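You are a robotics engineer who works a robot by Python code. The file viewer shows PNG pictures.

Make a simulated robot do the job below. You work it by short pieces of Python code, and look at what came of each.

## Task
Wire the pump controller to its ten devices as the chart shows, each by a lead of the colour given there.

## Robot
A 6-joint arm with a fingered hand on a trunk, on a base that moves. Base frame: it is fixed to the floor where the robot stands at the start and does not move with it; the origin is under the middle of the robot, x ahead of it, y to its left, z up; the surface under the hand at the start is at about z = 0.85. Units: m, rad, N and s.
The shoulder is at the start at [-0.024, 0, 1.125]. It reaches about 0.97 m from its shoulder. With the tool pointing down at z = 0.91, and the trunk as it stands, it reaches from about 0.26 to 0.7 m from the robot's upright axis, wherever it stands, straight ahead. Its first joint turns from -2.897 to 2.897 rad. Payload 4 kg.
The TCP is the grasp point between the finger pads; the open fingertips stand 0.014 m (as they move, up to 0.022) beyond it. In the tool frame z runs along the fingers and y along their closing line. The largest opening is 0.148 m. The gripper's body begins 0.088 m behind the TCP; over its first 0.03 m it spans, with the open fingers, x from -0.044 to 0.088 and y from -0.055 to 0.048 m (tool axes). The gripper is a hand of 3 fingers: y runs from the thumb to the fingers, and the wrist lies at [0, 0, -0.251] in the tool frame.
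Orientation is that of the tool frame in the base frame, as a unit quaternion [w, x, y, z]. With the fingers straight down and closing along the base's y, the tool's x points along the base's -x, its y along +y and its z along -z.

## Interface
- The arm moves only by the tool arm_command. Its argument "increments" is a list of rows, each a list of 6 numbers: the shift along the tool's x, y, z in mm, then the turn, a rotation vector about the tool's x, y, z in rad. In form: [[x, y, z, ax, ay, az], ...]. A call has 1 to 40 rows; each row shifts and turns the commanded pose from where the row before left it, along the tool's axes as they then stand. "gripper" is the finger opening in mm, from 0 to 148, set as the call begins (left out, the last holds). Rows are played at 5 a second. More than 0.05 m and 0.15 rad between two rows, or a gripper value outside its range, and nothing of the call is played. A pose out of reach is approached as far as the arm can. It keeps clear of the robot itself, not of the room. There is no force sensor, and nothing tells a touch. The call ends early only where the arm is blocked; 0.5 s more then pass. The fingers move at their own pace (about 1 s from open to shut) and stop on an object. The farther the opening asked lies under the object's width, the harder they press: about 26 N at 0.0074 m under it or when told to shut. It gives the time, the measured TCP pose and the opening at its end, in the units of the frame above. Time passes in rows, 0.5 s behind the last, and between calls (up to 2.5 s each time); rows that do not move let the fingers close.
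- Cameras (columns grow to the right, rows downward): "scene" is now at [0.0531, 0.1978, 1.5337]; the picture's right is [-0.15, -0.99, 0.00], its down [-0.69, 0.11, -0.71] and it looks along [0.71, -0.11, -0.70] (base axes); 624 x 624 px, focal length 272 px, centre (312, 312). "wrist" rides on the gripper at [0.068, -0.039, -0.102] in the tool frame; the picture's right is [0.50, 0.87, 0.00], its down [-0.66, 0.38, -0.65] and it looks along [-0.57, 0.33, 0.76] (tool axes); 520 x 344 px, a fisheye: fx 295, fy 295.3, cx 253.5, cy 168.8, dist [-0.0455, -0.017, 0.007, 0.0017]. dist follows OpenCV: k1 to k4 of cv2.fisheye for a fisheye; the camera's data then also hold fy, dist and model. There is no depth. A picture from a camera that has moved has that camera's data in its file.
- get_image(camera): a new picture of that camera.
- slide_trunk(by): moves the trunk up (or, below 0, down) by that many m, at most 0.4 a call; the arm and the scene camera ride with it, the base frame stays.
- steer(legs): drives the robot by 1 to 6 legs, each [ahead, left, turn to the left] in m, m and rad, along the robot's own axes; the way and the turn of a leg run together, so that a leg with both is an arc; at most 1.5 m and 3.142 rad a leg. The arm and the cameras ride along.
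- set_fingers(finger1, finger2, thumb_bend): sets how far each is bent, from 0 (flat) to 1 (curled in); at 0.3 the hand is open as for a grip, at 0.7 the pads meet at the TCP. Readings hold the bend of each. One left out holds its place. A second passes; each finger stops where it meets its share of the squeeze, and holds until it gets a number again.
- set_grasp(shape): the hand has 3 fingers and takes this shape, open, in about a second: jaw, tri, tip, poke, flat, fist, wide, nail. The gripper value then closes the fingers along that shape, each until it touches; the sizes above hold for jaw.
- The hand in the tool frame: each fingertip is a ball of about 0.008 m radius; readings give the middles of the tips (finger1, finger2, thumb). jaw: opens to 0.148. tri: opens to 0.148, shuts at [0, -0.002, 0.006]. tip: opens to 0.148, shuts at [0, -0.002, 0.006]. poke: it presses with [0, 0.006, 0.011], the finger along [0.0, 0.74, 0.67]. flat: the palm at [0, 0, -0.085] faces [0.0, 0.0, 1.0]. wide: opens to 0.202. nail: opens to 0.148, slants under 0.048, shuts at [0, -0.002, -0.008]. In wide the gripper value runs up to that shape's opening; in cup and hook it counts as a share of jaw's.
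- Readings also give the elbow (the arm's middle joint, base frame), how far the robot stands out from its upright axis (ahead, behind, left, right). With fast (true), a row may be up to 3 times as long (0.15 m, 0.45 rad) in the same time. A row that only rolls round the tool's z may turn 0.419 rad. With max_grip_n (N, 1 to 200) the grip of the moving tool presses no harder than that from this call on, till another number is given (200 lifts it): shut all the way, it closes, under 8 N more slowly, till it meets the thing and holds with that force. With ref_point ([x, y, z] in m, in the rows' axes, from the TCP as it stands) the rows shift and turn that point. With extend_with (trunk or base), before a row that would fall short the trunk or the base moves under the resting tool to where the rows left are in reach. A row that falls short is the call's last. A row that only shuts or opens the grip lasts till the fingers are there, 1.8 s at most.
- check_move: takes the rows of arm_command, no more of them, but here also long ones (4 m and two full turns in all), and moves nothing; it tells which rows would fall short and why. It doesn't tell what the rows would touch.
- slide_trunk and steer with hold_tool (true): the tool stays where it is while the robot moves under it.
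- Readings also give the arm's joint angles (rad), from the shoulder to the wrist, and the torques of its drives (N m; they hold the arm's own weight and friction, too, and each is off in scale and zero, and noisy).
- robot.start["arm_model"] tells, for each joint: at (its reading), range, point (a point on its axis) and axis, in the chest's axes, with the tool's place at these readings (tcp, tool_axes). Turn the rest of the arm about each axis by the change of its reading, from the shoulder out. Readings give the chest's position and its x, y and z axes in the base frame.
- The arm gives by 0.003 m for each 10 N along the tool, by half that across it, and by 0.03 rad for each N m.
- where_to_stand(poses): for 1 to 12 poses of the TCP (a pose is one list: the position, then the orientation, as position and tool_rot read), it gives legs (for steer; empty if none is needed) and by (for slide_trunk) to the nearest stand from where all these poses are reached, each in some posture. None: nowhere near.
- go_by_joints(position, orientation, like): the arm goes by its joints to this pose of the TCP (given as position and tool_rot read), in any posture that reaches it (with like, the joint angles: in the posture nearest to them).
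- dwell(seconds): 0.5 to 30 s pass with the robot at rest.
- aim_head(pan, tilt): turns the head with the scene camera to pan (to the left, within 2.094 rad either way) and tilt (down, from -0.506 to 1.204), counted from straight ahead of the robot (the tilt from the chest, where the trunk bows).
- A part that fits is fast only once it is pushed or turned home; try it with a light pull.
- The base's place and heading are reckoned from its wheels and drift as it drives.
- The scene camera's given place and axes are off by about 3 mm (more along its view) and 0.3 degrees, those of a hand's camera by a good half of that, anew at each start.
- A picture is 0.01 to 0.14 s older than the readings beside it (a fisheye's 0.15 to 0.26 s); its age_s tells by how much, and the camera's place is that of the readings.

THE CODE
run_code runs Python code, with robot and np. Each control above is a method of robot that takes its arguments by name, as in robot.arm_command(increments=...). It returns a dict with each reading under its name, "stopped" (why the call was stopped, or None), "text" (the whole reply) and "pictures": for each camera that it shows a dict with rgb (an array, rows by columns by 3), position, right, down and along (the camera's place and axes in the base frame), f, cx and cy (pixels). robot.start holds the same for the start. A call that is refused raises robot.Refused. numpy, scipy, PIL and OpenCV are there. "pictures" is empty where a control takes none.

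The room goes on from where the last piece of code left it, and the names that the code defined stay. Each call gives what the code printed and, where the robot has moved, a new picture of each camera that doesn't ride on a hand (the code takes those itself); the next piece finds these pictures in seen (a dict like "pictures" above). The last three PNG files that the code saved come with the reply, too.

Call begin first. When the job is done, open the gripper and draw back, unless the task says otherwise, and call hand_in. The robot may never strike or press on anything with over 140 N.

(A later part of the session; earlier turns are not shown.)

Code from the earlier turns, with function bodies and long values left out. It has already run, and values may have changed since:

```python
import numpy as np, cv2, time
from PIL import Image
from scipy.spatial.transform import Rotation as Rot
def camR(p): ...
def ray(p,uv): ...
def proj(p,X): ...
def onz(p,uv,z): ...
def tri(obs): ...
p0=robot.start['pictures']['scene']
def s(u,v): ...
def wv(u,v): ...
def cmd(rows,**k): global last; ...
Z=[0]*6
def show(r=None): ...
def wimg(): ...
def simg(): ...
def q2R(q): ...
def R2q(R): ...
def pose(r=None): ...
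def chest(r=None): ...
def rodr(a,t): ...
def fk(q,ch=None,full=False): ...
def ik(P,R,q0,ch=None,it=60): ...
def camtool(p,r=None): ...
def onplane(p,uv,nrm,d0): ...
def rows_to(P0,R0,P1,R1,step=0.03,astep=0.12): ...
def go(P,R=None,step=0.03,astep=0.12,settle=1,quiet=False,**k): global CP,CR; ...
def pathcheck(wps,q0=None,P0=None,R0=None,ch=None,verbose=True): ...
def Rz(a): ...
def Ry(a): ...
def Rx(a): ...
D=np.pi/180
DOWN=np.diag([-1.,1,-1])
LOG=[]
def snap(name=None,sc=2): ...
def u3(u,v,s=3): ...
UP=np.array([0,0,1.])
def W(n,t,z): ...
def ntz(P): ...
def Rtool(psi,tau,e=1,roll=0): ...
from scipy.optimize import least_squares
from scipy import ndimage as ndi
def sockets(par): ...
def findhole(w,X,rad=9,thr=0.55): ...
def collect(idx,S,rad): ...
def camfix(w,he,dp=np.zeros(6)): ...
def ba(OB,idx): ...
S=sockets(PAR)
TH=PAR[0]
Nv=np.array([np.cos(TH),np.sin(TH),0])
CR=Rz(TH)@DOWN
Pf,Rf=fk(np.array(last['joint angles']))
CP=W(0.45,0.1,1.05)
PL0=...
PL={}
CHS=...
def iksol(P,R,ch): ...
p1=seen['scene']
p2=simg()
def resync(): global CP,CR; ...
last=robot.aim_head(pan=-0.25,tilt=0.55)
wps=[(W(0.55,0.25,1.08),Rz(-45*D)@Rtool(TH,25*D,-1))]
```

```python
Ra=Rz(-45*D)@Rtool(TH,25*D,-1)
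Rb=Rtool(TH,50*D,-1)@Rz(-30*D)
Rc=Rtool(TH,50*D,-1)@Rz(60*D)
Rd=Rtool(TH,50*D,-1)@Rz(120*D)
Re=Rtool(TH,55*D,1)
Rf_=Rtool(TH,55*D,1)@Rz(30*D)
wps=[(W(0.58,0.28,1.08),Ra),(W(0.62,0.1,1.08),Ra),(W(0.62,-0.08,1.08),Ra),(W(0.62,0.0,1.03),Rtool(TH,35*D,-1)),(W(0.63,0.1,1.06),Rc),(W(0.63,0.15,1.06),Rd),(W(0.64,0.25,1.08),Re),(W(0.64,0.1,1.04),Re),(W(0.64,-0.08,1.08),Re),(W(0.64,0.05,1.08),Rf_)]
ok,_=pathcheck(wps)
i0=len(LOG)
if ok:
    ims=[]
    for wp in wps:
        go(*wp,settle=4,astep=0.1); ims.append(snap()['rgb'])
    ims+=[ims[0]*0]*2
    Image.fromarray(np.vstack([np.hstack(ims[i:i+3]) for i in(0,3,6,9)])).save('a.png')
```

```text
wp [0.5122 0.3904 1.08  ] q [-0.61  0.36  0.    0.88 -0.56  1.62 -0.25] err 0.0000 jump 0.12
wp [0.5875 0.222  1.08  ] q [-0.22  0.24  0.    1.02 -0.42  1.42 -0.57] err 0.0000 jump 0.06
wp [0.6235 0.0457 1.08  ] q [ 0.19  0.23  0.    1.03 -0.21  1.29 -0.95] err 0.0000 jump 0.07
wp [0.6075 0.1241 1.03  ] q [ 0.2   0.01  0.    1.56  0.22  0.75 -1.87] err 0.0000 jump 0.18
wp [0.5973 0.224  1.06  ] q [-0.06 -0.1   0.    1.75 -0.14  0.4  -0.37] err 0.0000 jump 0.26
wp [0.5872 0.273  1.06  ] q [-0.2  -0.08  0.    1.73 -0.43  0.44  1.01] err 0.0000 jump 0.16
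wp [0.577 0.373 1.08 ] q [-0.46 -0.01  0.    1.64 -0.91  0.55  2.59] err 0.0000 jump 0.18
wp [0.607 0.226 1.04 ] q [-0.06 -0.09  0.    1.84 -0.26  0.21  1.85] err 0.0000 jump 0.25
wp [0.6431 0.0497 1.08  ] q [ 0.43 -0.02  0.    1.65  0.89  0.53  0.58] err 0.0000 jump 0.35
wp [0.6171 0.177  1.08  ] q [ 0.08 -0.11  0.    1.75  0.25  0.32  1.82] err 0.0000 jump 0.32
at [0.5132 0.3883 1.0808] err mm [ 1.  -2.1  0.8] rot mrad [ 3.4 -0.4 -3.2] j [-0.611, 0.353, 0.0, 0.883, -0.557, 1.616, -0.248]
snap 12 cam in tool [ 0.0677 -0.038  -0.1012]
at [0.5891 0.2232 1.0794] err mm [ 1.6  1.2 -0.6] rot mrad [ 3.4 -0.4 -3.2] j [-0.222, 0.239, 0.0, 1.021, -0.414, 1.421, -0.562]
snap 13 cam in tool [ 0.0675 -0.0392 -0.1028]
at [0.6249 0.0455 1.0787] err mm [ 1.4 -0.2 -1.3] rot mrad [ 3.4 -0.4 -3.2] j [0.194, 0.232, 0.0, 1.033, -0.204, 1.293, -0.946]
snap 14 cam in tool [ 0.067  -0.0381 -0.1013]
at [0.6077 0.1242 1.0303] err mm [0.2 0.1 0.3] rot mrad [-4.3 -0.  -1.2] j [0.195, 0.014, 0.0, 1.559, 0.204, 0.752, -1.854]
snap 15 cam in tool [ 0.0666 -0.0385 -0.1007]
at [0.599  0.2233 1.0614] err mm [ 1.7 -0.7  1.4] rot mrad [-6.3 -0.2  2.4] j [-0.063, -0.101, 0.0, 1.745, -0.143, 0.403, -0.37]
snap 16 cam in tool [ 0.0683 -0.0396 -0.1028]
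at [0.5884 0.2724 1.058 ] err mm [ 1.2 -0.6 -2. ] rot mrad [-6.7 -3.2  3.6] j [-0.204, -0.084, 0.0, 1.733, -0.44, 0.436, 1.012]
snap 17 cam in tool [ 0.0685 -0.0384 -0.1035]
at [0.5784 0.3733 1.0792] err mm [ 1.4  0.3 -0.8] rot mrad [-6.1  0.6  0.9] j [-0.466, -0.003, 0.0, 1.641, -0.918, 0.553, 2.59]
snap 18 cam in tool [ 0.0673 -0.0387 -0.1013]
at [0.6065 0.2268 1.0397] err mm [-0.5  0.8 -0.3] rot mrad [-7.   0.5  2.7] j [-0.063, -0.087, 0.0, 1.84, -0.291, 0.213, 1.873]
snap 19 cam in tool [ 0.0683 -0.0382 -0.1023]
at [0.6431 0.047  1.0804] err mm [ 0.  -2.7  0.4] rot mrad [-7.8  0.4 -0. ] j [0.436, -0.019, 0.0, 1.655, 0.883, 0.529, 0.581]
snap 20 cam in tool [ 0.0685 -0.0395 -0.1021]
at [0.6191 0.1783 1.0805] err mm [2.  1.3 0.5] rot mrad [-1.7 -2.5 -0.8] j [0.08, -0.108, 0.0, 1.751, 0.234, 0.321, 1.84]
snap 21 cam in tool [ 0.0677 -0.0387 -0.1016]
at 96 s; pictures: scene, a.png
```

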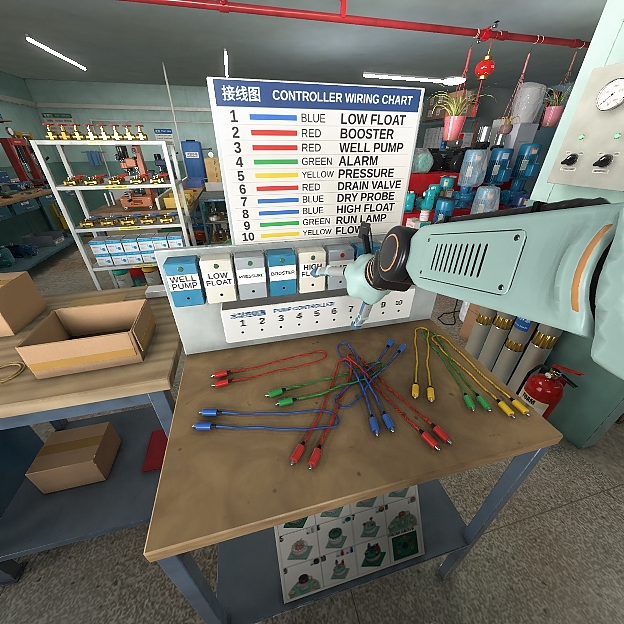

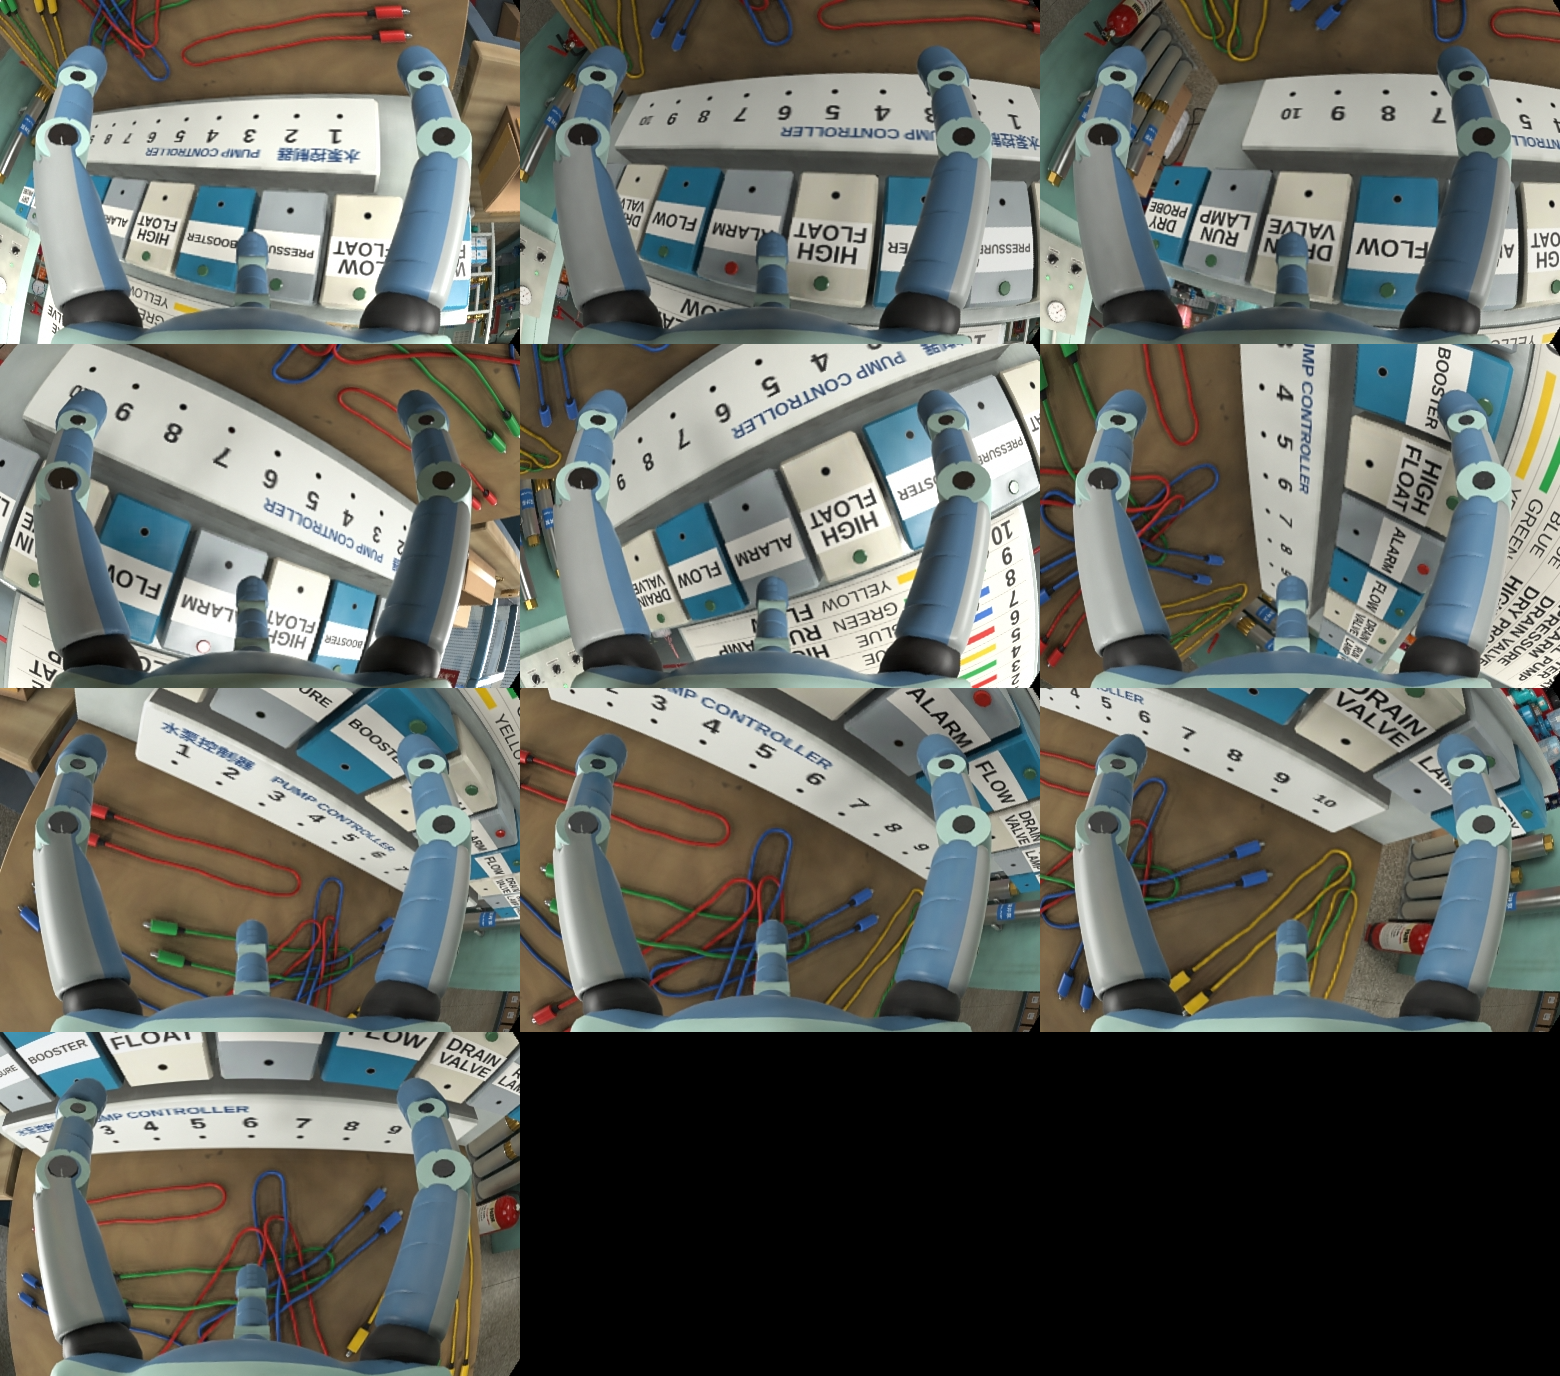

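```python
idx=list(range(12,22))
OB=collect(idx,S,9); print(len(OB),[sum(o[0]==i for o in OB) for i in idx])
so=ba(OB,idx);x=so.x;print(x[:9],x[0]/D,'he',x[9:15]*1000,'rms',np.sqrt(np.mean(so.fun**2)))
print(x[15:].reshape(-1,6)*1000)
CAMS={i:camfix(LOG[i],x[9:15],x[15+6*j:21+6*j]) for j,i in enumerate(idx)}
for src in('cmd','fk','read'):
    T=[];Rr=[]
    for i in idx:
        w=LOG[i];c=CAMS[i]
        P,R={'cmd':(w['CP'],w['CR']),'fk':fk(np.array(w['r']['joint angles']),chest(w['r'])),'read':pose(w['r'])}[src]
        T.append(R.T@(c['position']-P));Rr.append(R.T@camR(c))
    Rm=Rot.from_matrix(Rr).mean();print(src,np.mean(T,0)*1000,np.std(T,0)*1000,np.std((Rm.inv()*Rot.from_matrix(Rr)).as_rotvec(),0)*1000)
```

```text
111 [10, 13, 9, 13, 11, 10, 10, 12, 10, 13]
[0.2005 0.7371 0.3011 0.0499 0.9339 0.737  0.409  0.0739 1.0488] 11.486979198580245 he [ 0.802   0.9357 -0.181  -1.589   2.4469 -0.2756] rms 0.44300783264114263
[[ 0.1466 -0.2747  0.8064 -1.2325 -1.4586  0.0634]
 [ 0.0248  0.2631 -0.0661 -0.1308  0.6118  0.308 ]
 [-0.059  -0.4325  0.5103 -0.2322 -0.3071 -0.1312]
 [-1.4338  0.1404  0.3131 -0.157  -0.0077  0.9408]
 [ 0.2018  0.2503 -0.8522  0.681   0.6787  0.0845]
 [ 0.1161  0.181  -0.3021 -1.4998 -0.1817  0.8955]
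 [-0.2128  0.0771  0.1404 -0.7946  0.0949 -0.7148]
 [ 0.641  -0.2565  0.0791  0.7051 -0.1613 -0.3736]
 [ 0.3593  0.2025 -0.3447  0.6087 -0.8695  0.6997]
 [-0.4488 -0.2104 -0.2673  0.6989  0.7986 -1.3806]]
cmd [  67.0096  -37.7082 -101.9882] [0.9839 1.0097 0.8346] [3.1561 3.3495 3.056 ]
fk [  67.7268  -37.6532 -102.2769] [1.4225 0.7634 0.3052] [0.9516 0.9521 0.7602]
read [  67.6915  -37.6998 -102.7555] [0.718  0.6274 0.5232] [1.62   1.4715 1.2291]
at 96 s; pictures: none, as the robot has not moved
```

```python
HE=x[9:15].copy()
PAR=np.array([x[0],0.7371,0.3011-4.5*0.0499+4.5*0.05,0.05,0.9339,0.7371,0,0.074,1.0489])
tc=(x[2]-4.5*x[3]+x[6]-4.5*x[7])/2; PAR[2]=tc+0.225;PAR[6]=tc+0.333; print(x[2]-4.5*x[3],x[6]-4.5*x[7])
S=sockets(PAR);TH=PAR[0];Nv=np.array([np.cos(TH),np.sin(TH),0]);Tv=np.array([-np.sin(TH),np.cos(TH),0]);NF=PAR[1]
T_tc=np.array([0.0677,-0.0377,-0.1026])
R_tc=Rot.from_matrix([fk(np.array(LOG[i]['r']['joint angles']),chest(LOG[i]['r']))[1].T@camR(CAMS[i]) for i in idx]).mean().as_matrix()
CT=dict(LOG[12]);CT['position']=T_tc;CT['right'],CT['down'],CT['along']=R_tc.T;CT.pop('rgb')
def snap(name=None,sc=2):
    w=wimg(); w=camfix(w,HE); w['r']=dict(last); w['CP']=CP.copy(); w['CR']=CR.copy(); w['R']=camR(w)@R_tc.T; w['P']=w['position']-w['R']@T_tc; LOG.append(w)
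    if name: Image.fromarray(w['rgb']).resize((520*sc,344*sc),Image.LANCZOS).save(name)
    return w
def fing(f1=None,f2=None,th=None):
    global last
    k={a:float(b) for a,b in(('finger1',f1),('finger2',f2),('thumb_bend',th)) if b is not None}
    last=robot.set_fingers(**k); print('bend',last['bend'],'gap',last['finger_gap'],'tips',np.round(np.array(last['fingertips'])*1000,1).tolist(),last['stopped'] or '')
ims=[]
for a in[(0.62,0.62,0.5),(0.66,0.66,0.55),(0.68,0.68,0.58),(0.70,0.70,0.6),(0.74,0.74,0.6),(0.69,0.69,0.62)]:
    fing(*a); ims.append(snap()['rgb'])
Image.fromarray(np.vstack([np.hstack(ims[:3]),np.hstack(ims[3:])])).save('a.png')
```

```text
0.07658725784874318 0.0765591737217855
bend [0.58, 0.58, 0.5] gap 0.0597 tips [[24.7, 14.3, 9.0], [-26.0, 13.8, 9.1], [0.2, -56.0, 8.8]] 
bend [0.66, 0.66, 0.55] gap 0.0306 tips [[12.3, 8.0, 5.7], [-12.9, 7.8, 5.5], [0.3, -35.5, 5.9]] 
bend [0.68, 0.68, 0.57] gap 0.0243 tips [[10.4, 6.2, 6.0], [-9.9, 6.1, 5.0], [0.5, -32.2, 6.1]] 
bend [0.7, 0.7, 0.6] gap 0.0166 tips [[8.0, 4.2, 6.2], [-7.6, 3.5, 6.6], [-0.8, -25.7, 5.8]] 
bend [0.72, 0.72, 0.6] gap 0.0133 tips [[6.1, 0.9, 3.1], [-6.2, 0.6, 3.6], [-0.8, -25.7, 5.8]] 
bend [0.69, 0.69, 0.62] gap 0.0138 tips [[9.2, 4.8, 6.2], [-9.7, 4.9, 6.0], [0.1, -22.5, 5.7]]
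at 101 s; pictures: scene, a.png
```

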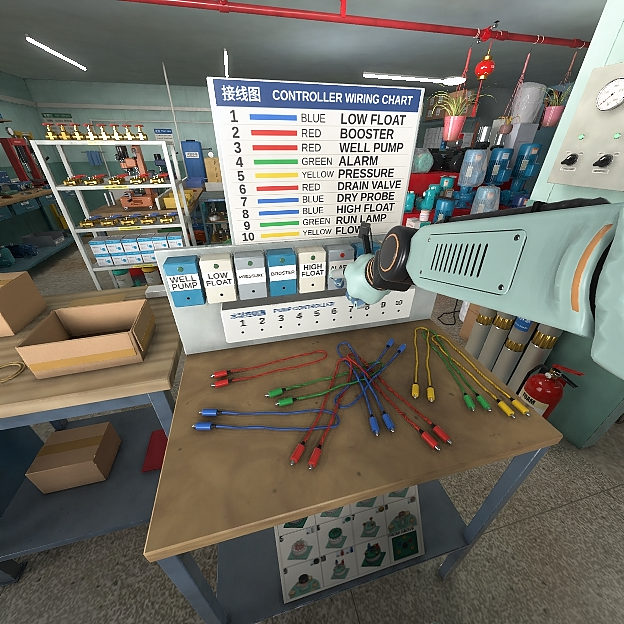

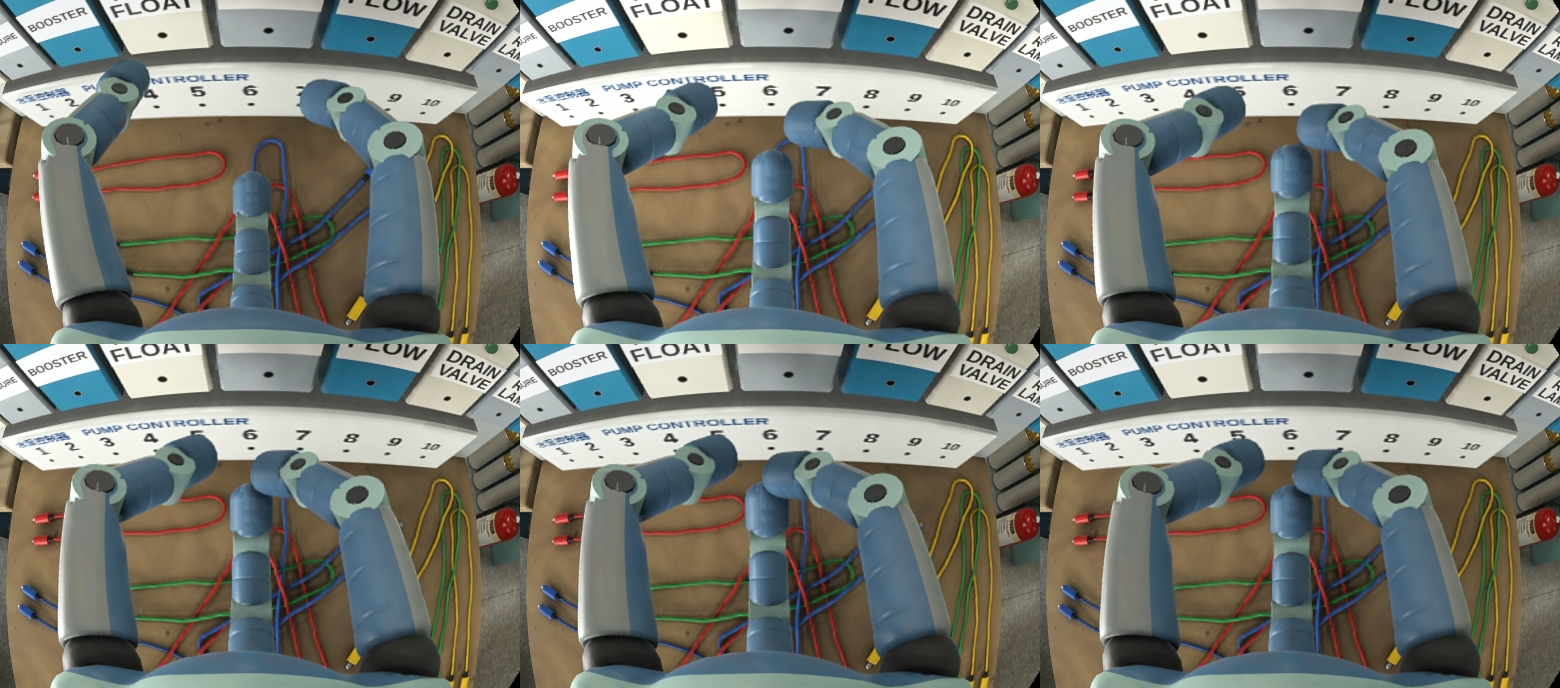

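```python
EH=np.array([np.cos(30*D),np.sin(30*D),0]);ZT=np.array([0,0,1.]);LH=np.cross(ZT,EH)
def Rg(psi,tau,roll=0): return Rtool(psi,tau,1,roll)@Rz(-30*D)
G=-0.5*0.0175*EH+0.006*ZT
def b2r(b): return 0.0088+(0.7-b)*0.170
def handspheres(b=(0.62,0.62,0.62)):
    sp=[]
    for az,bb in zip((30,150,-90),b):
        u=np.array([np.cos(az*D),np.sin(az*D),0]);r=b2r(bb);thb=az==-90
        sp+=[(u*r+0.006*ZT,0.008,'tip'),(u*(r+0.0135-(r-0.015)*0.25)+(-0.013 if thb else -0.007)*ZT,0.009,'dip'),(u*(0.044+(r-0.015)*0.35+(0.005 if thb else 0))-0.038*ZT,0.0105,'pip'),(u*0.037-0.095*ZT,0.014,'base')]
    sp+=[(-0.125*ZT,0.048,'body'),(-0.19*ZT,0.042,'flange'),(np.array([0.076,-0.043,-0.113]),0.023,'cam'),(-0.251*ZT,0.068,'wrist')]
    return sp
ZTAB=0.849
def clear(P,R,b=(0.62,0.62,0.62),q=None):
    sp=[(P+R@c,r,n) for c,r,n in handspheres(b)]
    if q is not None:
        pts=fk(q,full=True)[2]
        for a in np.linspace(0,1,5): sp.append((pts[3]*(1-a)+pts[4]*a,0.065,'fore'))
    t=min((c[2]-r-ZTAB,n) for c,r,n in sp if n!='tip'); p=min((NF-c@Nv-r,n) for c,r,n in sp)
    return round(t[0]*1000,1),t[1],round(p[0]*1000,1),p[1]
def tcp_for(g,R): return np.asarray(g)-R@G
def plan(wps,b=(0.62,0.62,0.62),verbose=True):
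    ok,qs=pathcheck(wps,verbose=verbose); cs=[clear(*fk(q),b,q) for q in qs]
    jump=np.abs(np.diff(np.vstack([last['joint angles'],qs]),axis=0)).max()
    print('plan ok',ok,'table',min(c[:2] for c in cs),'panel',min(c[2:] for c in cs),'min|j6| %.2f jump %.2f'%(np.abs(qs[:,5]).min(),jump),'qend',np.round(qs[-1],2))
    return ok
for tau in(45,50,55): print(tau,clear(tcp_for([0.4,0.2,ZTAB+0.008],Rg(0,tau*D)),Rg(0,tau*D),(.64,.64,.64)),clear(tcp_for(S[0]-0.023*Nv,Rg(TH,tau*D)),Rg(TH,tau*D),(.68,.645,.645)))
c,a=PL['B1a'];R=Rg(a,50*D)
wps=[(W(0.56,0.22,1.05),Rg(TH+30*D,40*D)),(tcp_for(c+[0,0,0.09],R)-0.03*R[:,2],R)]
if plan(wps,(0.45,0.45,0.45)):
    fing(0.45,0.45,0.45)
    for wp in wps: go(*wp,settle=3)
    w=snap('a.png',3); print(proj(w,c))
```

```text
45 (np.float64(3.2), 'dip', np.float64(277.4), 'dip') (np.float64(80.4), 'dip', np.float64(-1.7), 'dip')
50 (np.float64(2.0), 'dip', np.float64(279.8), 'tip') (np.float64(79.1), 'dip', np.float64(1.4), 'dip')
55 (np.float64(0.7), 'dip', np.float64(281.7), 'tip') (np.float64(77.9), 'dip', np.float64(3.0), 'tip')
wp [0.505  0.3271 1.05  ] q [-0.18 -0.14  0.    1.74  0.3   0.68  0.52] err 0.0000 jump 0.20
wp [0.471  0.4696 0.9773] q [-0.24  0.16  0.    1.64  0.96  0.89 -0.58] err 0.0000 jump 0.19
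plan ok True table (np.float64(102.5), 'dip') panel (np.float64(71.6), 'tip') min|j6| 0.33 jump 0.20 qend [-0.24  0.16  0.    1.64  0.96  0.89 -0.58]
bend [0.49, 0.49, 0.45] gap 0.0719 tips [[40.3, 23.2, 7.0], [-40.0, 23.2, 7.6], [-0.2, -53.8, 5.4]] 
at [0.5047 0.3273 1.0503] err mm [-0.3  0.2  0.3] rot mrad [-3.1 -1.7 -3.3] j [-0.187, -0.145, 0.0, 1.74, 0.288, 0.681, 0.525]
at [0.4702 0.4686 0.9759] err mm [-0.8 -1.  -1.4] rot mrad [-3.8  1.2 -0.1] j [-0.234, 0.154, 0.0, 1.649, 0.953, 0.892, -0.578]
[171.1375 113.8153]
at 108 s; pictures: scene, a.png
```

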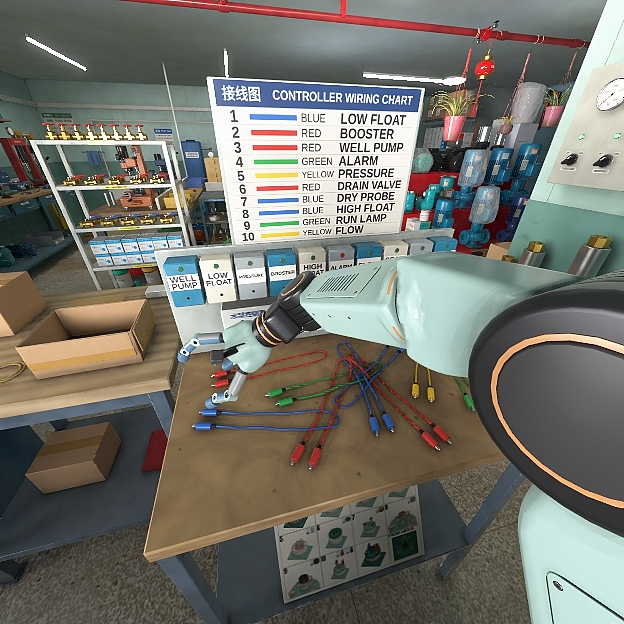

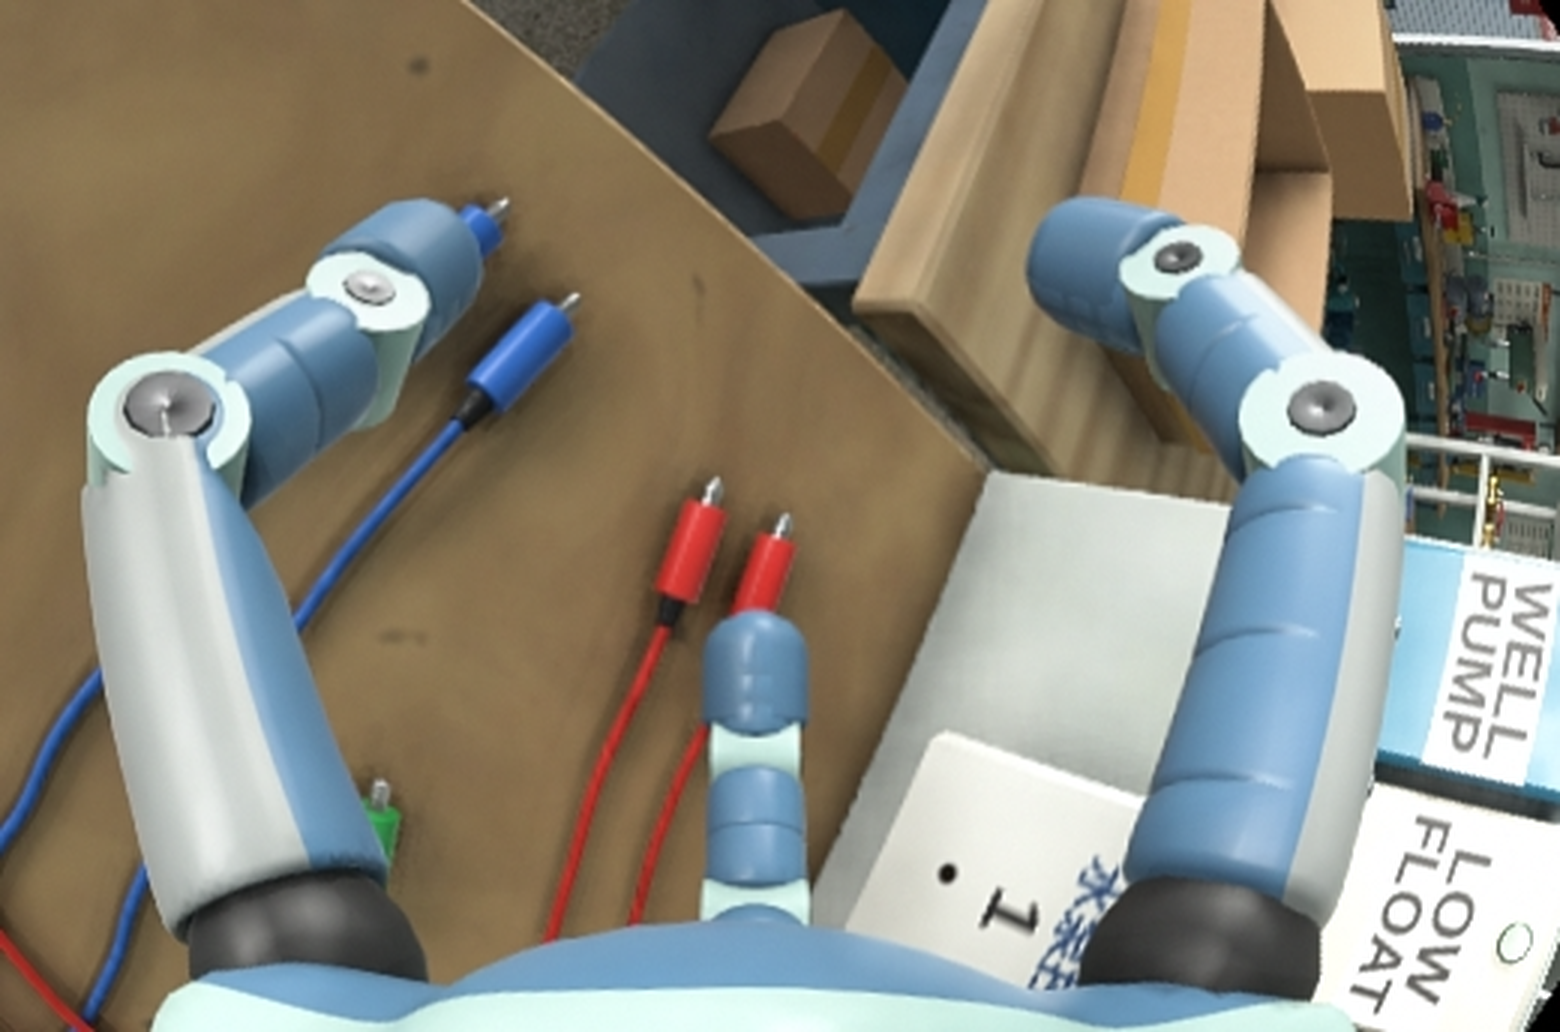

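```python
PR,PLN,PIN,PINR=0.0075,0.030,0.009,0.0026
def score(rgb,col):
    f=rgb.astype(np.float32);r,g,b=f[...,0],f[...,1],f[...,2]
    return {'B':b-0.75*g-0.25*r,'R':r-g,'G':g-0.6*r-0.4*b,'Y':0.5*(r+g)-b}[col]
def basis(d):
    a=np.cross(d,[0.123,0.3,0.95]);a/=np.linalg.norm(a);return a,np.cross(d,a)
def outline(cam,F,d,r=None,L=None,ns=22,na=12):
    # 3D silhouette points of the barrel, and outward offsets
    r=r or PR;L=L or PLN
    v=cam['position']-F; ax=v@d; vp=v-ax*d; dist=np.linalg.norm(vp); u=vp/dist; w=np.cross(d,u); a0=np.arccos(min(r/dist,1))
    P=[];Nn=[];K=[]
    for sg in(1,-1):
        nn=np.cos(a0)*u+sg*np.sin(a0)*w
        for s_ in np.linspace(-L+0.0012,-0.0012,ns): P.append(F+s_*d+r*nn);Nn.append(nn);K.append(0)
    for s_,out in((0,d),(-L,-d)):
        facing=(ax-s_)*(out@d)>0
        for a in np.linspace(-1.2,1.2,na):
            nn=(-1 if facing else 1)*np.cos(a)*u+np.sin(a)*w
            P.append(F+s_*d+r*nn);Nn.append(out);K.append(1 if s_==0 else 2)
    return np.array(P),np.array(Nn),np.array(K)
def fingercaps(r):
    tips=np.array(r['fingertips']);caps=[]
    for i,az in enumerate((30,150,-90)):
        u=np.array([np.cos(az*D),np.sin(az*D),0]);rr=tips[i]@u;thb=i==2
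        tip=u*rr+tips[i][2]*ZT;dip=u*(rr+0.0135-(rr-0.015)*0.25)+(tips[i][2]-0.006+(-0.014 if thb else -0.008))*ZT;pip=u*(0.044+(rr-0.015)*0.35+(0.005 if thb else 0))-0.038*ZT
        caps+=[(tip,dip,0.0095),(dip,pip,0.0105),(pip,u*0.037-0.095*ZT,0.012)]
    return caps
def occluded(cam,X,caps,mg=0.0):
    o=cam['position'];occ=np.zeros(len(X),bool);V=X-o;Ln=np.linalg.norm(V,axis=1);V=V/Ln[:,None]
    for a,b,r in caps:
        for t in np.linspace(0,1,8):
            c=a+(b-a)*t-o;tt=np.clip(V@c,0,Ln-0.003);occ|=np.linalg.norm(c-V*tt[:,None],axis=1)<r+mg
    return occ
def wcaps(w,tool=False):
    caps=fingercaps(w['r'])
    return caps if tool else [(w['P']+w['R']@a,w['P']+w['R']@b,r) for a,b,r in caps]
def edges(cam,sc,F,d,rng,caps,r=None,L=None,minc=12):
    X,Nn,K=outline(cam,F,d,r,L);uv=proj(cam,X)
    tg=np.where((K==0)[:,None],d[None],np.cross(Nn,X-F-((X-F)@d)[:,None]*d));tg/=np.linalg.norm(tg,axis=1)[:,None]
    t2=proj(cam,X+tg*1e-4)-uv;t2/=np.linalg.norm(t2,axis=1)[:,None];n2=np.c_[t2[:,1],-t2[:,0]]
    cen=proj(cam,F-d*(L or PLN)/2);n2*=np.sign(((uv-cen)*n2).sum(1))[:,None]
    ts=np.arange(-rng,rng+.01,0.25);pts=uv[:,None]+ts[None,:,None]*n2[:,None]
    prof=ndi.map_coordinates(sc,[pts[...,1],pts[...,0]],order=3,mode='nearest',prefilter=False)
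    g=-np.gradient(prof,0.25,axis=1);j=(g*np.exp(-0.5*(ts/(rng*0.9))**2)).argmax(1);ii=np.arange(len(j))
    off=np.zeros(len(j))
    for i in ii:
        a,b=max(0,j[i]-6),min(len(ts),j[i]+7);ww=np.clip(g[i,a:b]-0.5*g[i,j[i]],0,None);off[i]=(ww*ts[a:b]).sum()/max(ww.sum(),1e-6)
    ok=(j>1)&(j<len(ts)-2)&(g[ii,j]>minc)&(uv[:,0]>2)&(uv[:,0]<sc.shape[1]-3)&(uv[:,1]>2)&(uv[:,1]<sc.shape[0]-3)
    if caps: ok&=~occluded(cam,X,caps)
    return uv+off[:,None]*n2,n2,ok
def dirv(a,p): return np.array([np.cos(a)*np.cos(p),np.sin(a)*np.cos(p),np.sin(p)])
def fitgen(views,col,model,x0,sig,rngs=(7,4,2.5,2.5),xp=None):
    # views: (cam,rgb,caps); model(x)->F,d,r,L
    scs=[ndi.gaussian_filter(score(v[1],col),0.5) for v in views];x=np.array(x0,float);xp=np.array(x0 if xp is None else xp,float);sig=np.array(sig,float)
    for rng in rngs:
        F,d,r,L=model(x);E=[edges(v[0],sc,F,d,rng,v[2],r,L) for v,sc in zip(views,scs)]
        def res(x):
            F,d,r,L=model(x);o=[]
            for v,(e,n2,ok) in zip(views,E):
                rr=((proj(v[0],outline(v[0],F,d,r,L)[0])-e)*n2).sum(1)[ok]; fs=0.4 if rng<3 else 1.2
                o.append(np.sign(rr)*np.sqrt(np.log1p((rr/fs)**2)+1e-12)*fs/0.6)
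            return np.concatenate(o+[(x-xp)/sig])
        so=least_squares(res,x,x_scale=sig.clip(max=0.01));x=so.x
    F,d,r,L=model(x);rr=np.concatenate([((proj(v[0],outline(v[0],F,d,r,L)[0])-e)*n2).sum(1)[ok] for v,(e,n2,ok) in zip(views,E)])
    return x,dict(E=E,n=len(rr),inl=int((np.abs(rr)<0.6).sum()),mad=float(np.median(np.abs(rr))) if len(rr) else 9,sd=np.sqrt(np.diag(np.linalg.inv(so.jac.T@so.jac))))
def draw(cam,rgb,F,d,E=None,half=55,sc=7,marks=(),r=None,L=None,cen=None):
    c=proj(cam,F-0.012*d) if cen is None else cen;x0,y0=int(c[0])-half,int(c[1])-half
    im=np.array(Image.fromarray(rgb).crop((x0,y0,x0+2*half,y0+2*half)).resize((2*half*sc,)*2,Image.BICUBIC))
    tp=lambda uv:tuple(int(round(z)) for z in((uv[0]-x0+.5)*sc-.5,(uv[1]-y0+.5)*sc-.5))
    for uv in proj(cam,outline(cam,F,d,r,L)[0]): cv2.circle(im,tp(uv),1,(255,255,255),-1)
    if E is not None:
        for uv in E[0][E[2]]: cv2.circle(im,tp(uv),2,(255,0,255),1)
    cv2.drawMarker(im,tp(proj(cam,F+PIN*d)),(0,255,255),cv2.MARKER_CROSS,14,1)
    cv2.drawMarker(im,tp(proj(cam,F-(PLN+0.01)*d)),(0,255,255),cv2.MARKER_CROSS,14,1)
    for m in marks: cv2.drawMarker(im,tp(proj(cam,m)),(0,255,0),cv2.MARKER_TILTED_CROSS,14,1)
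    return im
wA=LOG[-1]
go(CP+np.array([0.05,-0.0,-0.04]),settle=3);wB=snap()
go(CP+np.array([-0.02,0.02,-0.01]),Rg(a-20*D,25*D),settle=3);wC=snap()
views=[(w,w['rgb'],wcaps(w)) for w in(wA,wB,wC)]
tip=onz(wA,u3(578,295),0.857);bk=onz(wA,u3(460,423),0.857);d=(tip-bk)/np.linalg.norm(tip-bk);F=tip-PIN*d
m=lambda x:(x[:3],dirv(x[3],x[4]),x[5],x[6])
xx,info=fitgen(views,'B',m,[*F,np.arctan2(d[1],d[0]),0,PR,PLN],[.005,.005,.005,.2,.1,.001,.003]);print(xx,info['n'],info['inl'],info['mad'],info['sd'])
F,d,r_,L_=m(xx)
Image.fromarray(np.hstack([draw(v[0],v[1],F,d,e,45,6,r=r_,L=L_) for v,e in zip(views,info['E'])])).save('a.png')
```

```text
at [0.5211 0.4678 0.9354] err mm [ 0.1 -1.8 -1.9] rot mrad [-4.1  2.  -1.7] j [-0.187, 0.309, 0.0, 1.52, 0.977, 0.915, -0.635]
at [0.5007 0.4889 0.9273] err mm [-0.3 -0.7 -0. ] rot mrad [-3.3  3.  -3.6] j [-0.449, 0.307, 0.0, 1.381, 0.148, 0.876, 0.45]
[ 0.4779  0.5069  0.8558  1.4924 -0.0356  0.007   0.0298] 178 112 0.20858562629441768 [0.0001 0.0002 0.0003 0.0108 0.0298 0.0001 0.0002]
at 111 s; pictures: scene, a.png
```

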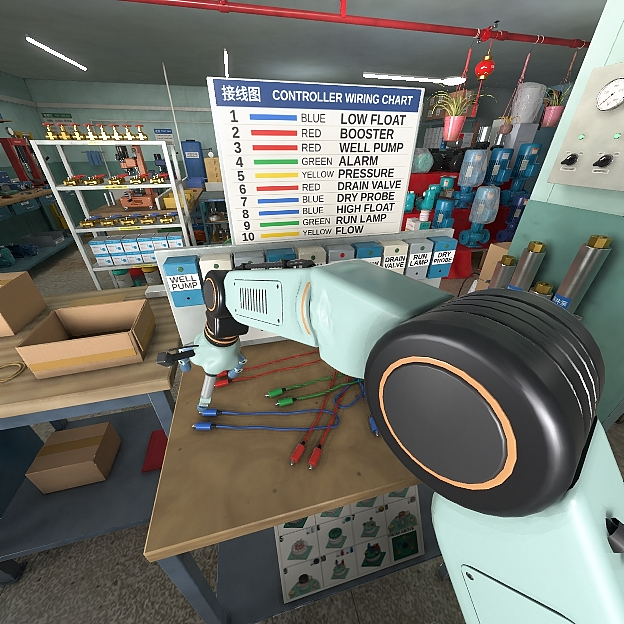

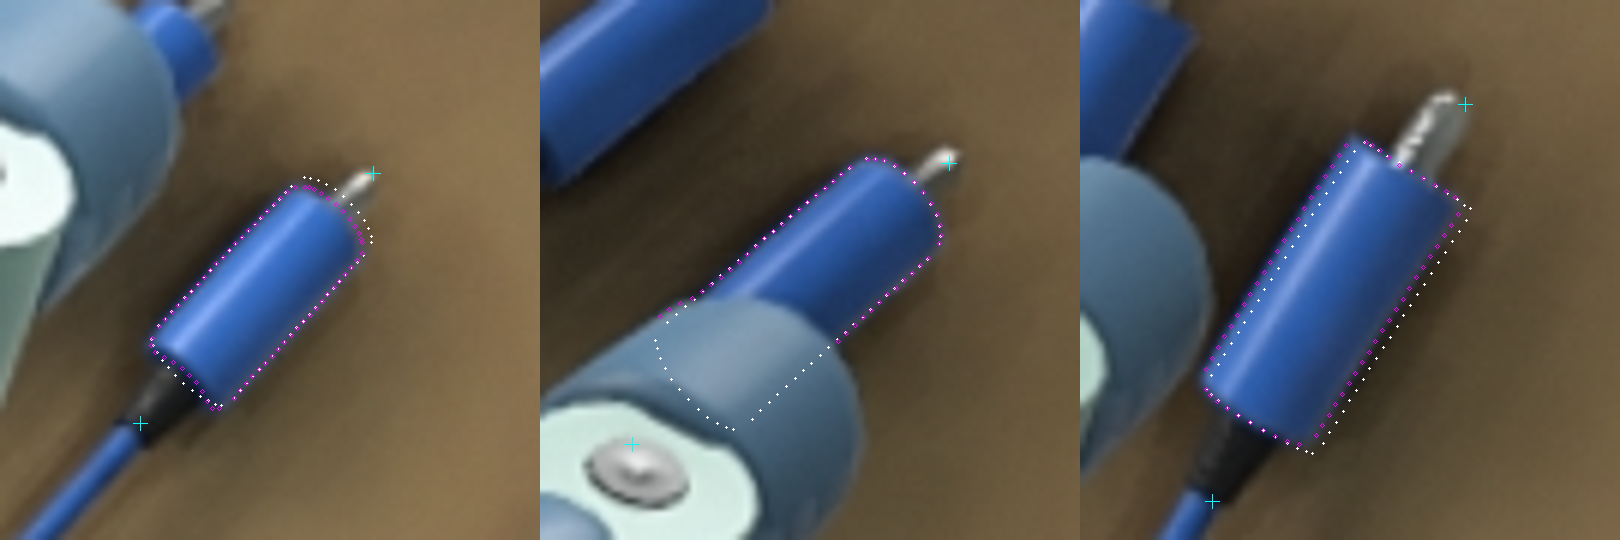

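```python
PR,PLN,PIN=0.007,0.030,0.010
def fittable(w,col,F0,psi0,z=None,sz=0.0007,sp=0.02,rngs=(8,5,2.5,2.5)):
    z=ZTAB+PR if z is None else z
    m=lambda x:(x[:3],dirv(x[3],x[4]),PR,PLN)
    x,info=fitgen([(w,w['rgb'],wcaps(w))],col,m,[F0[0],F0[1],z,psi0,0],[.01,.01,sz,.3,sp],rngs)
    print('fit F',x[:3],'psi %.1f pitch %.1f'%(x[3]/D,x[4]/D),'n',info['n'],info['inl'],'mad %.2f'%info['mad'])
    return x[:3],x[3],draw(w,w['rgb'],x[:3],dirv(x[3],x[4]),info['E'][0],45,6)
ims=[]
for w in(wA,wB,wC):
    fittable(w,'B',F,1.4924,sz=0.01,sp=0.1)
    Ft,psi,im=fittable(w,'B',F,1.4924);ims.append(im)
Image.fromarray(np.hstack(ims)).save('a.png')
Ft=np.array([0.4779,0.5069,ZTAB+PR]);psi=85.5*D
G=-0.5*0.0170*EH+0.006*ZT
TAU=52*D;R=Rg(psi,TAU);g=Ft-0.024*dirv(psi,0)
wps=[(tcp_for(g+[0,0,0.03],R),R)]
if plan(wps):
    go(CP+[0,0,0.01]);go(*wps[0]);fing(0.63,0.62,0.62);cmd([Z,Z,Z])
    w=snap('b.png',3);show()
```

```text
fit F [0.4784 0.5071 0.8545] psi 90.0 pitch 10.8 n 67 58 mad 0.22
fit F [0.4778 0.5051 0.8558] psi 86.5 pitch -0.0 n 62 56 mad 0.05
fit F [0.478  0.5068 0.856 ] psi 85.5 pitch -2.2 n 46 43 mad 0.07
fit F [0.478 0.507 0.856] psi 85.6 pitch -0.1 n 45 42 mad 0.07
fit F [0.4768 0.5071 0.8547] psi 86.4 pitch 0.1 n 67 66 mad 0.06
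fit F [0.4767 0.5073 0.8556] psi 86.2 pitch -0.3 n 66 65 mad 0.04
wp [0.4761 0.4835 0.8964] q [-0.24  0.27  0.    1.73  1.17  0.79 -0.85] err 0.0000 jump 0.29
plan ok True table (np.float64(29.3), 'dip') panel (np.float64(129.4), 'dip') min|j6| 0.70 jump 0.29 qend [-0.24  0.27  0.    1.73  1.17  0.79 -0.85]
at [0.501  0.4886 0.9363] err mm [ 0. -1. -1.] rot mrad [-1.7  1.3 -2.3] j [-0.45, 0.302, 0.0, 1.361, 0.145, 0.899, 0.456]
at [0.476  0.4828 0.8961] err mm [-0.1 -0.7 -0.3] rot mrad [-1.4 -2.6  0.9] j [-0.237, 0.274, 0.0, 1.735, 1.164, 0.791, -0.852]
bend [0.63, 0.62, 0.62] gap 0.0226 tips [[18.8, 9.5, 6.2], [-20.2, 11.4, 5.6], [0.4, -22.4, 5.5]] 
t 115.1 pos [0.4761, 0.4828, 0.896] q [-0.203, 0.479, 0.762, 0.387] gap 0.0225 bend [0.63, 0.62, 0.62] 
 tips [[0.0186, 0.01, 0.006], [-0.0202, 0.0114, 0.0056], [0.0004, -0.0224, 0.0055]] 
 j [-0.237, 0.274, 0.0, 1.735, 1.162, 0.791, -0.848] tq [-1.56, -18.17, 0.49, -6.81, 0.68, 0.26, 0.03]
at 115 s; pictures: scene, a.png, b.png
```

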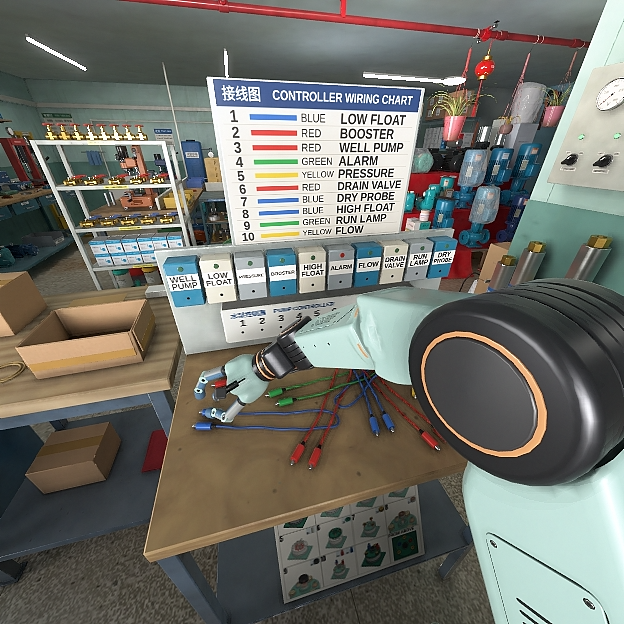

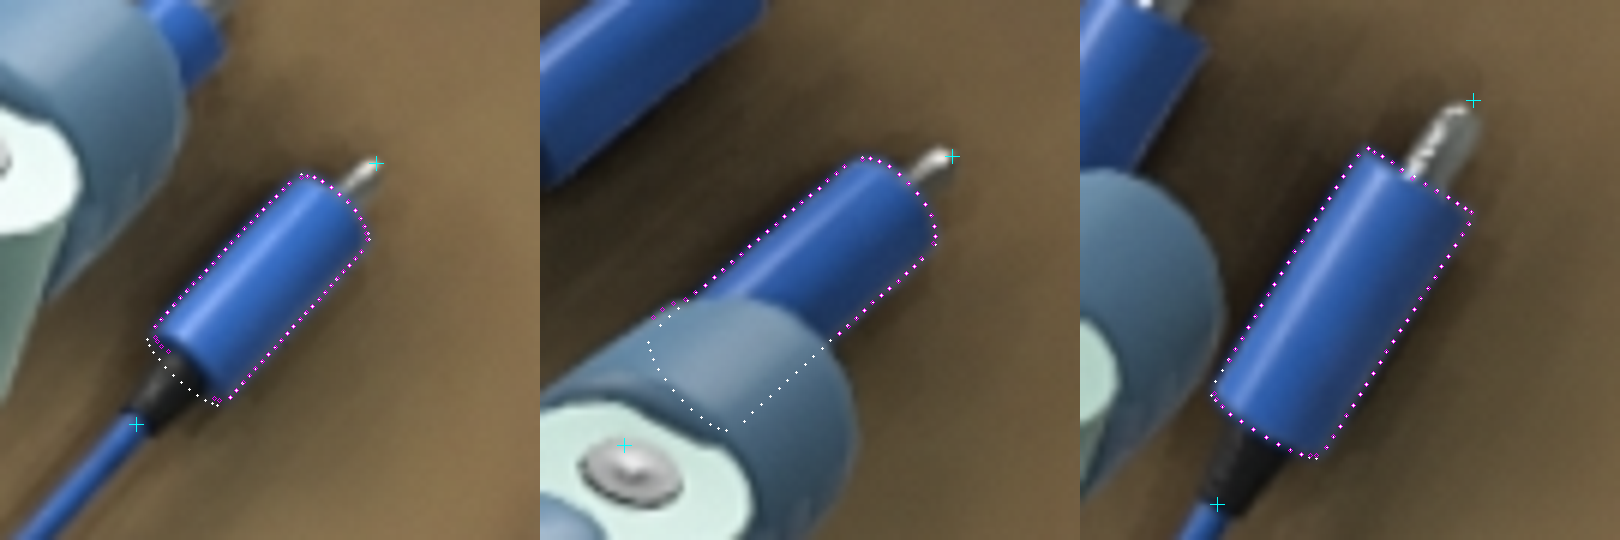

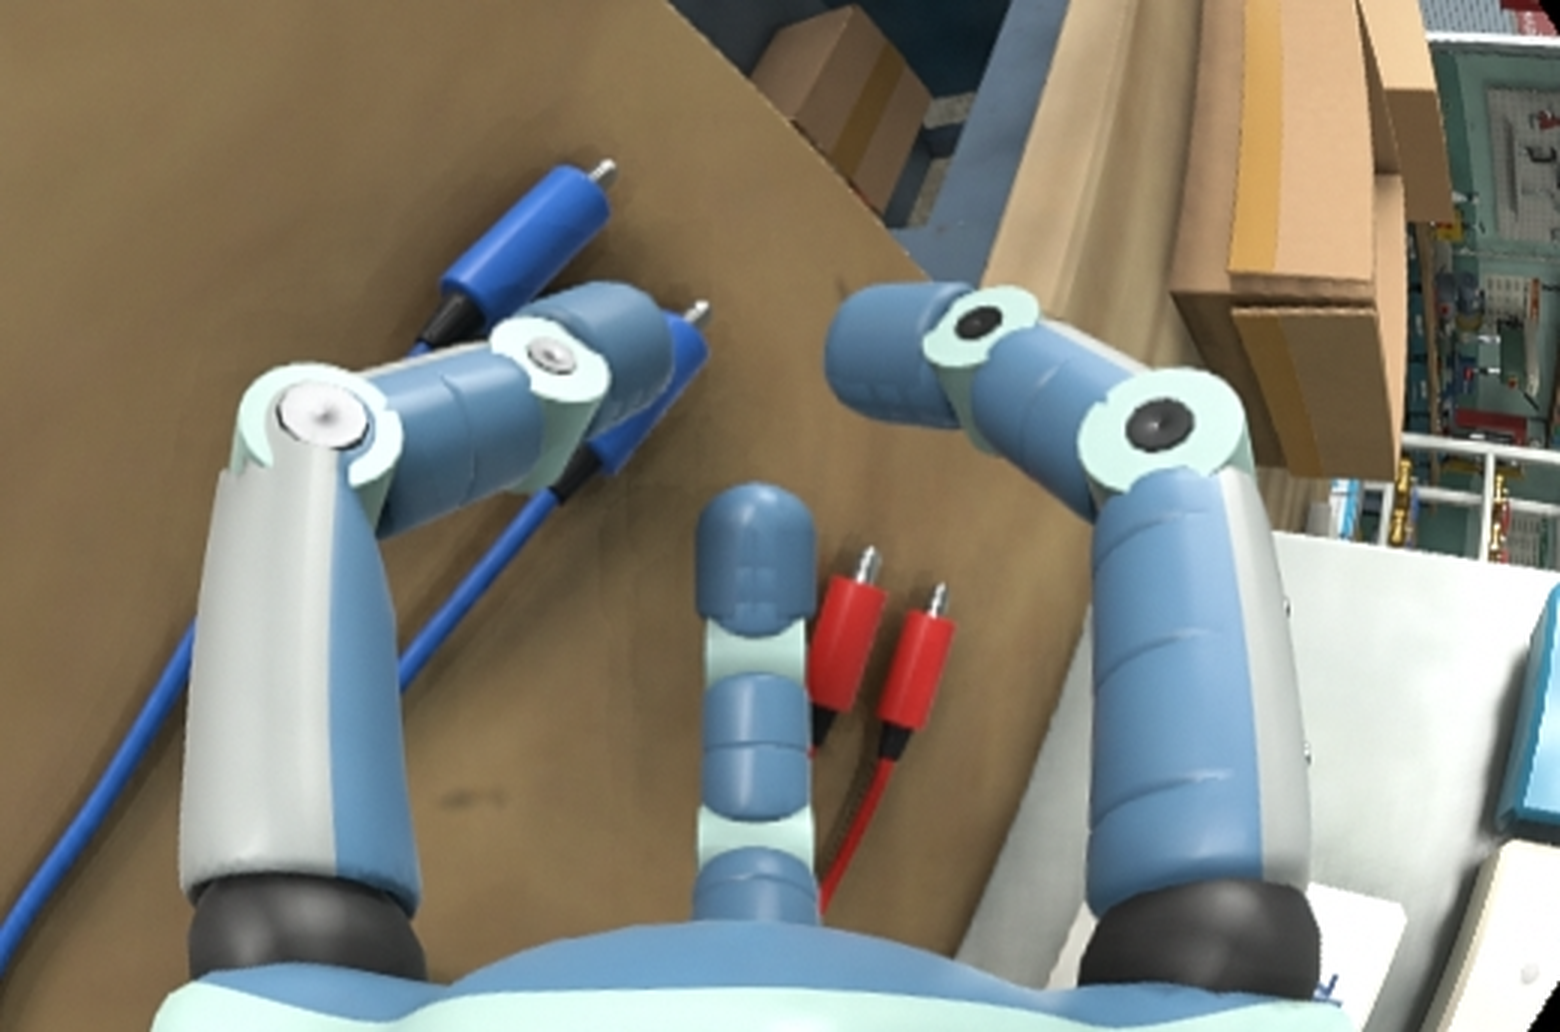

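```python
_edges=edges
def edges(cam,sc,F,d,rng,caps,r=None,L=None,minc=10):
    e,n2,ok=_edges(cam,sc,F,d,rng,caps,r,L,minc)
    X,Nn,K=outline(cam,F,d,r,L);ax=(cam['position']-F)@d
    if ax<-PLN: ok&=~((K==2)&occluded(cam,X,[(F-(PLN+0.003)*d,F-(PLN+0.03)*d,0.0052)]))
    if ax>0: ok&=~((K==1)&occluded(cam,X,[(F+0.002*d,F+PIN*d,0.0035)]))
    return e,n2,ok
fing(0.64,0.632,0.63)
go(tcp_for(g+[0,0,0.012],R),R,step=0.01,settle=2)
w=snap();Ft,psi2,im=fittable(w,'B',Ft,psi);print('tool err',(w['P']-CP)*1000)
go(tcp_for(g+[0,0,0.003],R),R,step=0.004,settle=2)
w=snap('b.png',3);Ft,psi2,im2=fittable(w,'B',Ft,psi);print('tool err',(w['P']-CP)*1000);show()
Image.fromarray(np.hstack([im,im2])).save('a.png')
d=dirv(psi2,0);lat=np.cross(UP,d)
for t in last['fingertips']:
    v=w['P']+w['R']@np.array(t)-Ft;print('tip rel plug (along,left,up)',np.round(np.array([v@d,v@lat,v[2]])*1000,1))
```

```text
bend [0.64, 0.63, 0.63] gap 0.0192 tips [[15.7, 8.5, 5.9], [-19.0, 9.5, 5.9], [-0.2, -21.7, 5.6]] 
at [0.4767 0.4826 0.8767] err mm [ 0.6 -0.9 -1.7] rot mrad [-2.9 -1.6  1.3] j [-0.236, 0.3, 0.0, 1.752, 1.203, 0.775, -0.908]
fit F [0.4765 0.507  0.8558] psi 86.6 pitch -0.1 n 42 41 mad 0.03
tool err [-0.5343 -1.7351 -0.979 ]
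at [0.4763 0.4815 0.8714] err mm [ 0.2 -2.   2. ] rot mrad [-0.5 -1.   1.6] j [-0.232, 0.309, 0.0, 1.761, 1.218, 0.773, -0.93]
fit F [0.479  0.5066 0.8558] psi 85.5 pitch 0.1 n 37 37 mad 0.04
tool err [ 0.6825 -3.1657  1.371 ]
t 118.4 pos [0.4763, 0.4815, 0.8714] q [-0.204, 0.479, 0.761, 0.388] gap 0.0186 bend [0.64, 0.63, 0.64] 
 tips [[0.0157, 0.0085, 0.0059], [-0.019, 0.0095, 0.0059], [-0.0007, -0.0202, 0.0061]] 
 j [-0.232, 0.309, 0.0, 1.761, 1.218, 0.773, -0.93] tq [-1.78, -14.26, 0.19, -4.43, -0.13, -0.1, -0.05]
tip rel plug (along,left,up) [-10.7   0.7  25.4]
tip rel plug (along,left,up) [-29.  -17.6   2.2]
tip rel plug (along,left,up) [-28.2  17.3   2.8]
at 118 s; pictures: scene, b.png, a.png
```

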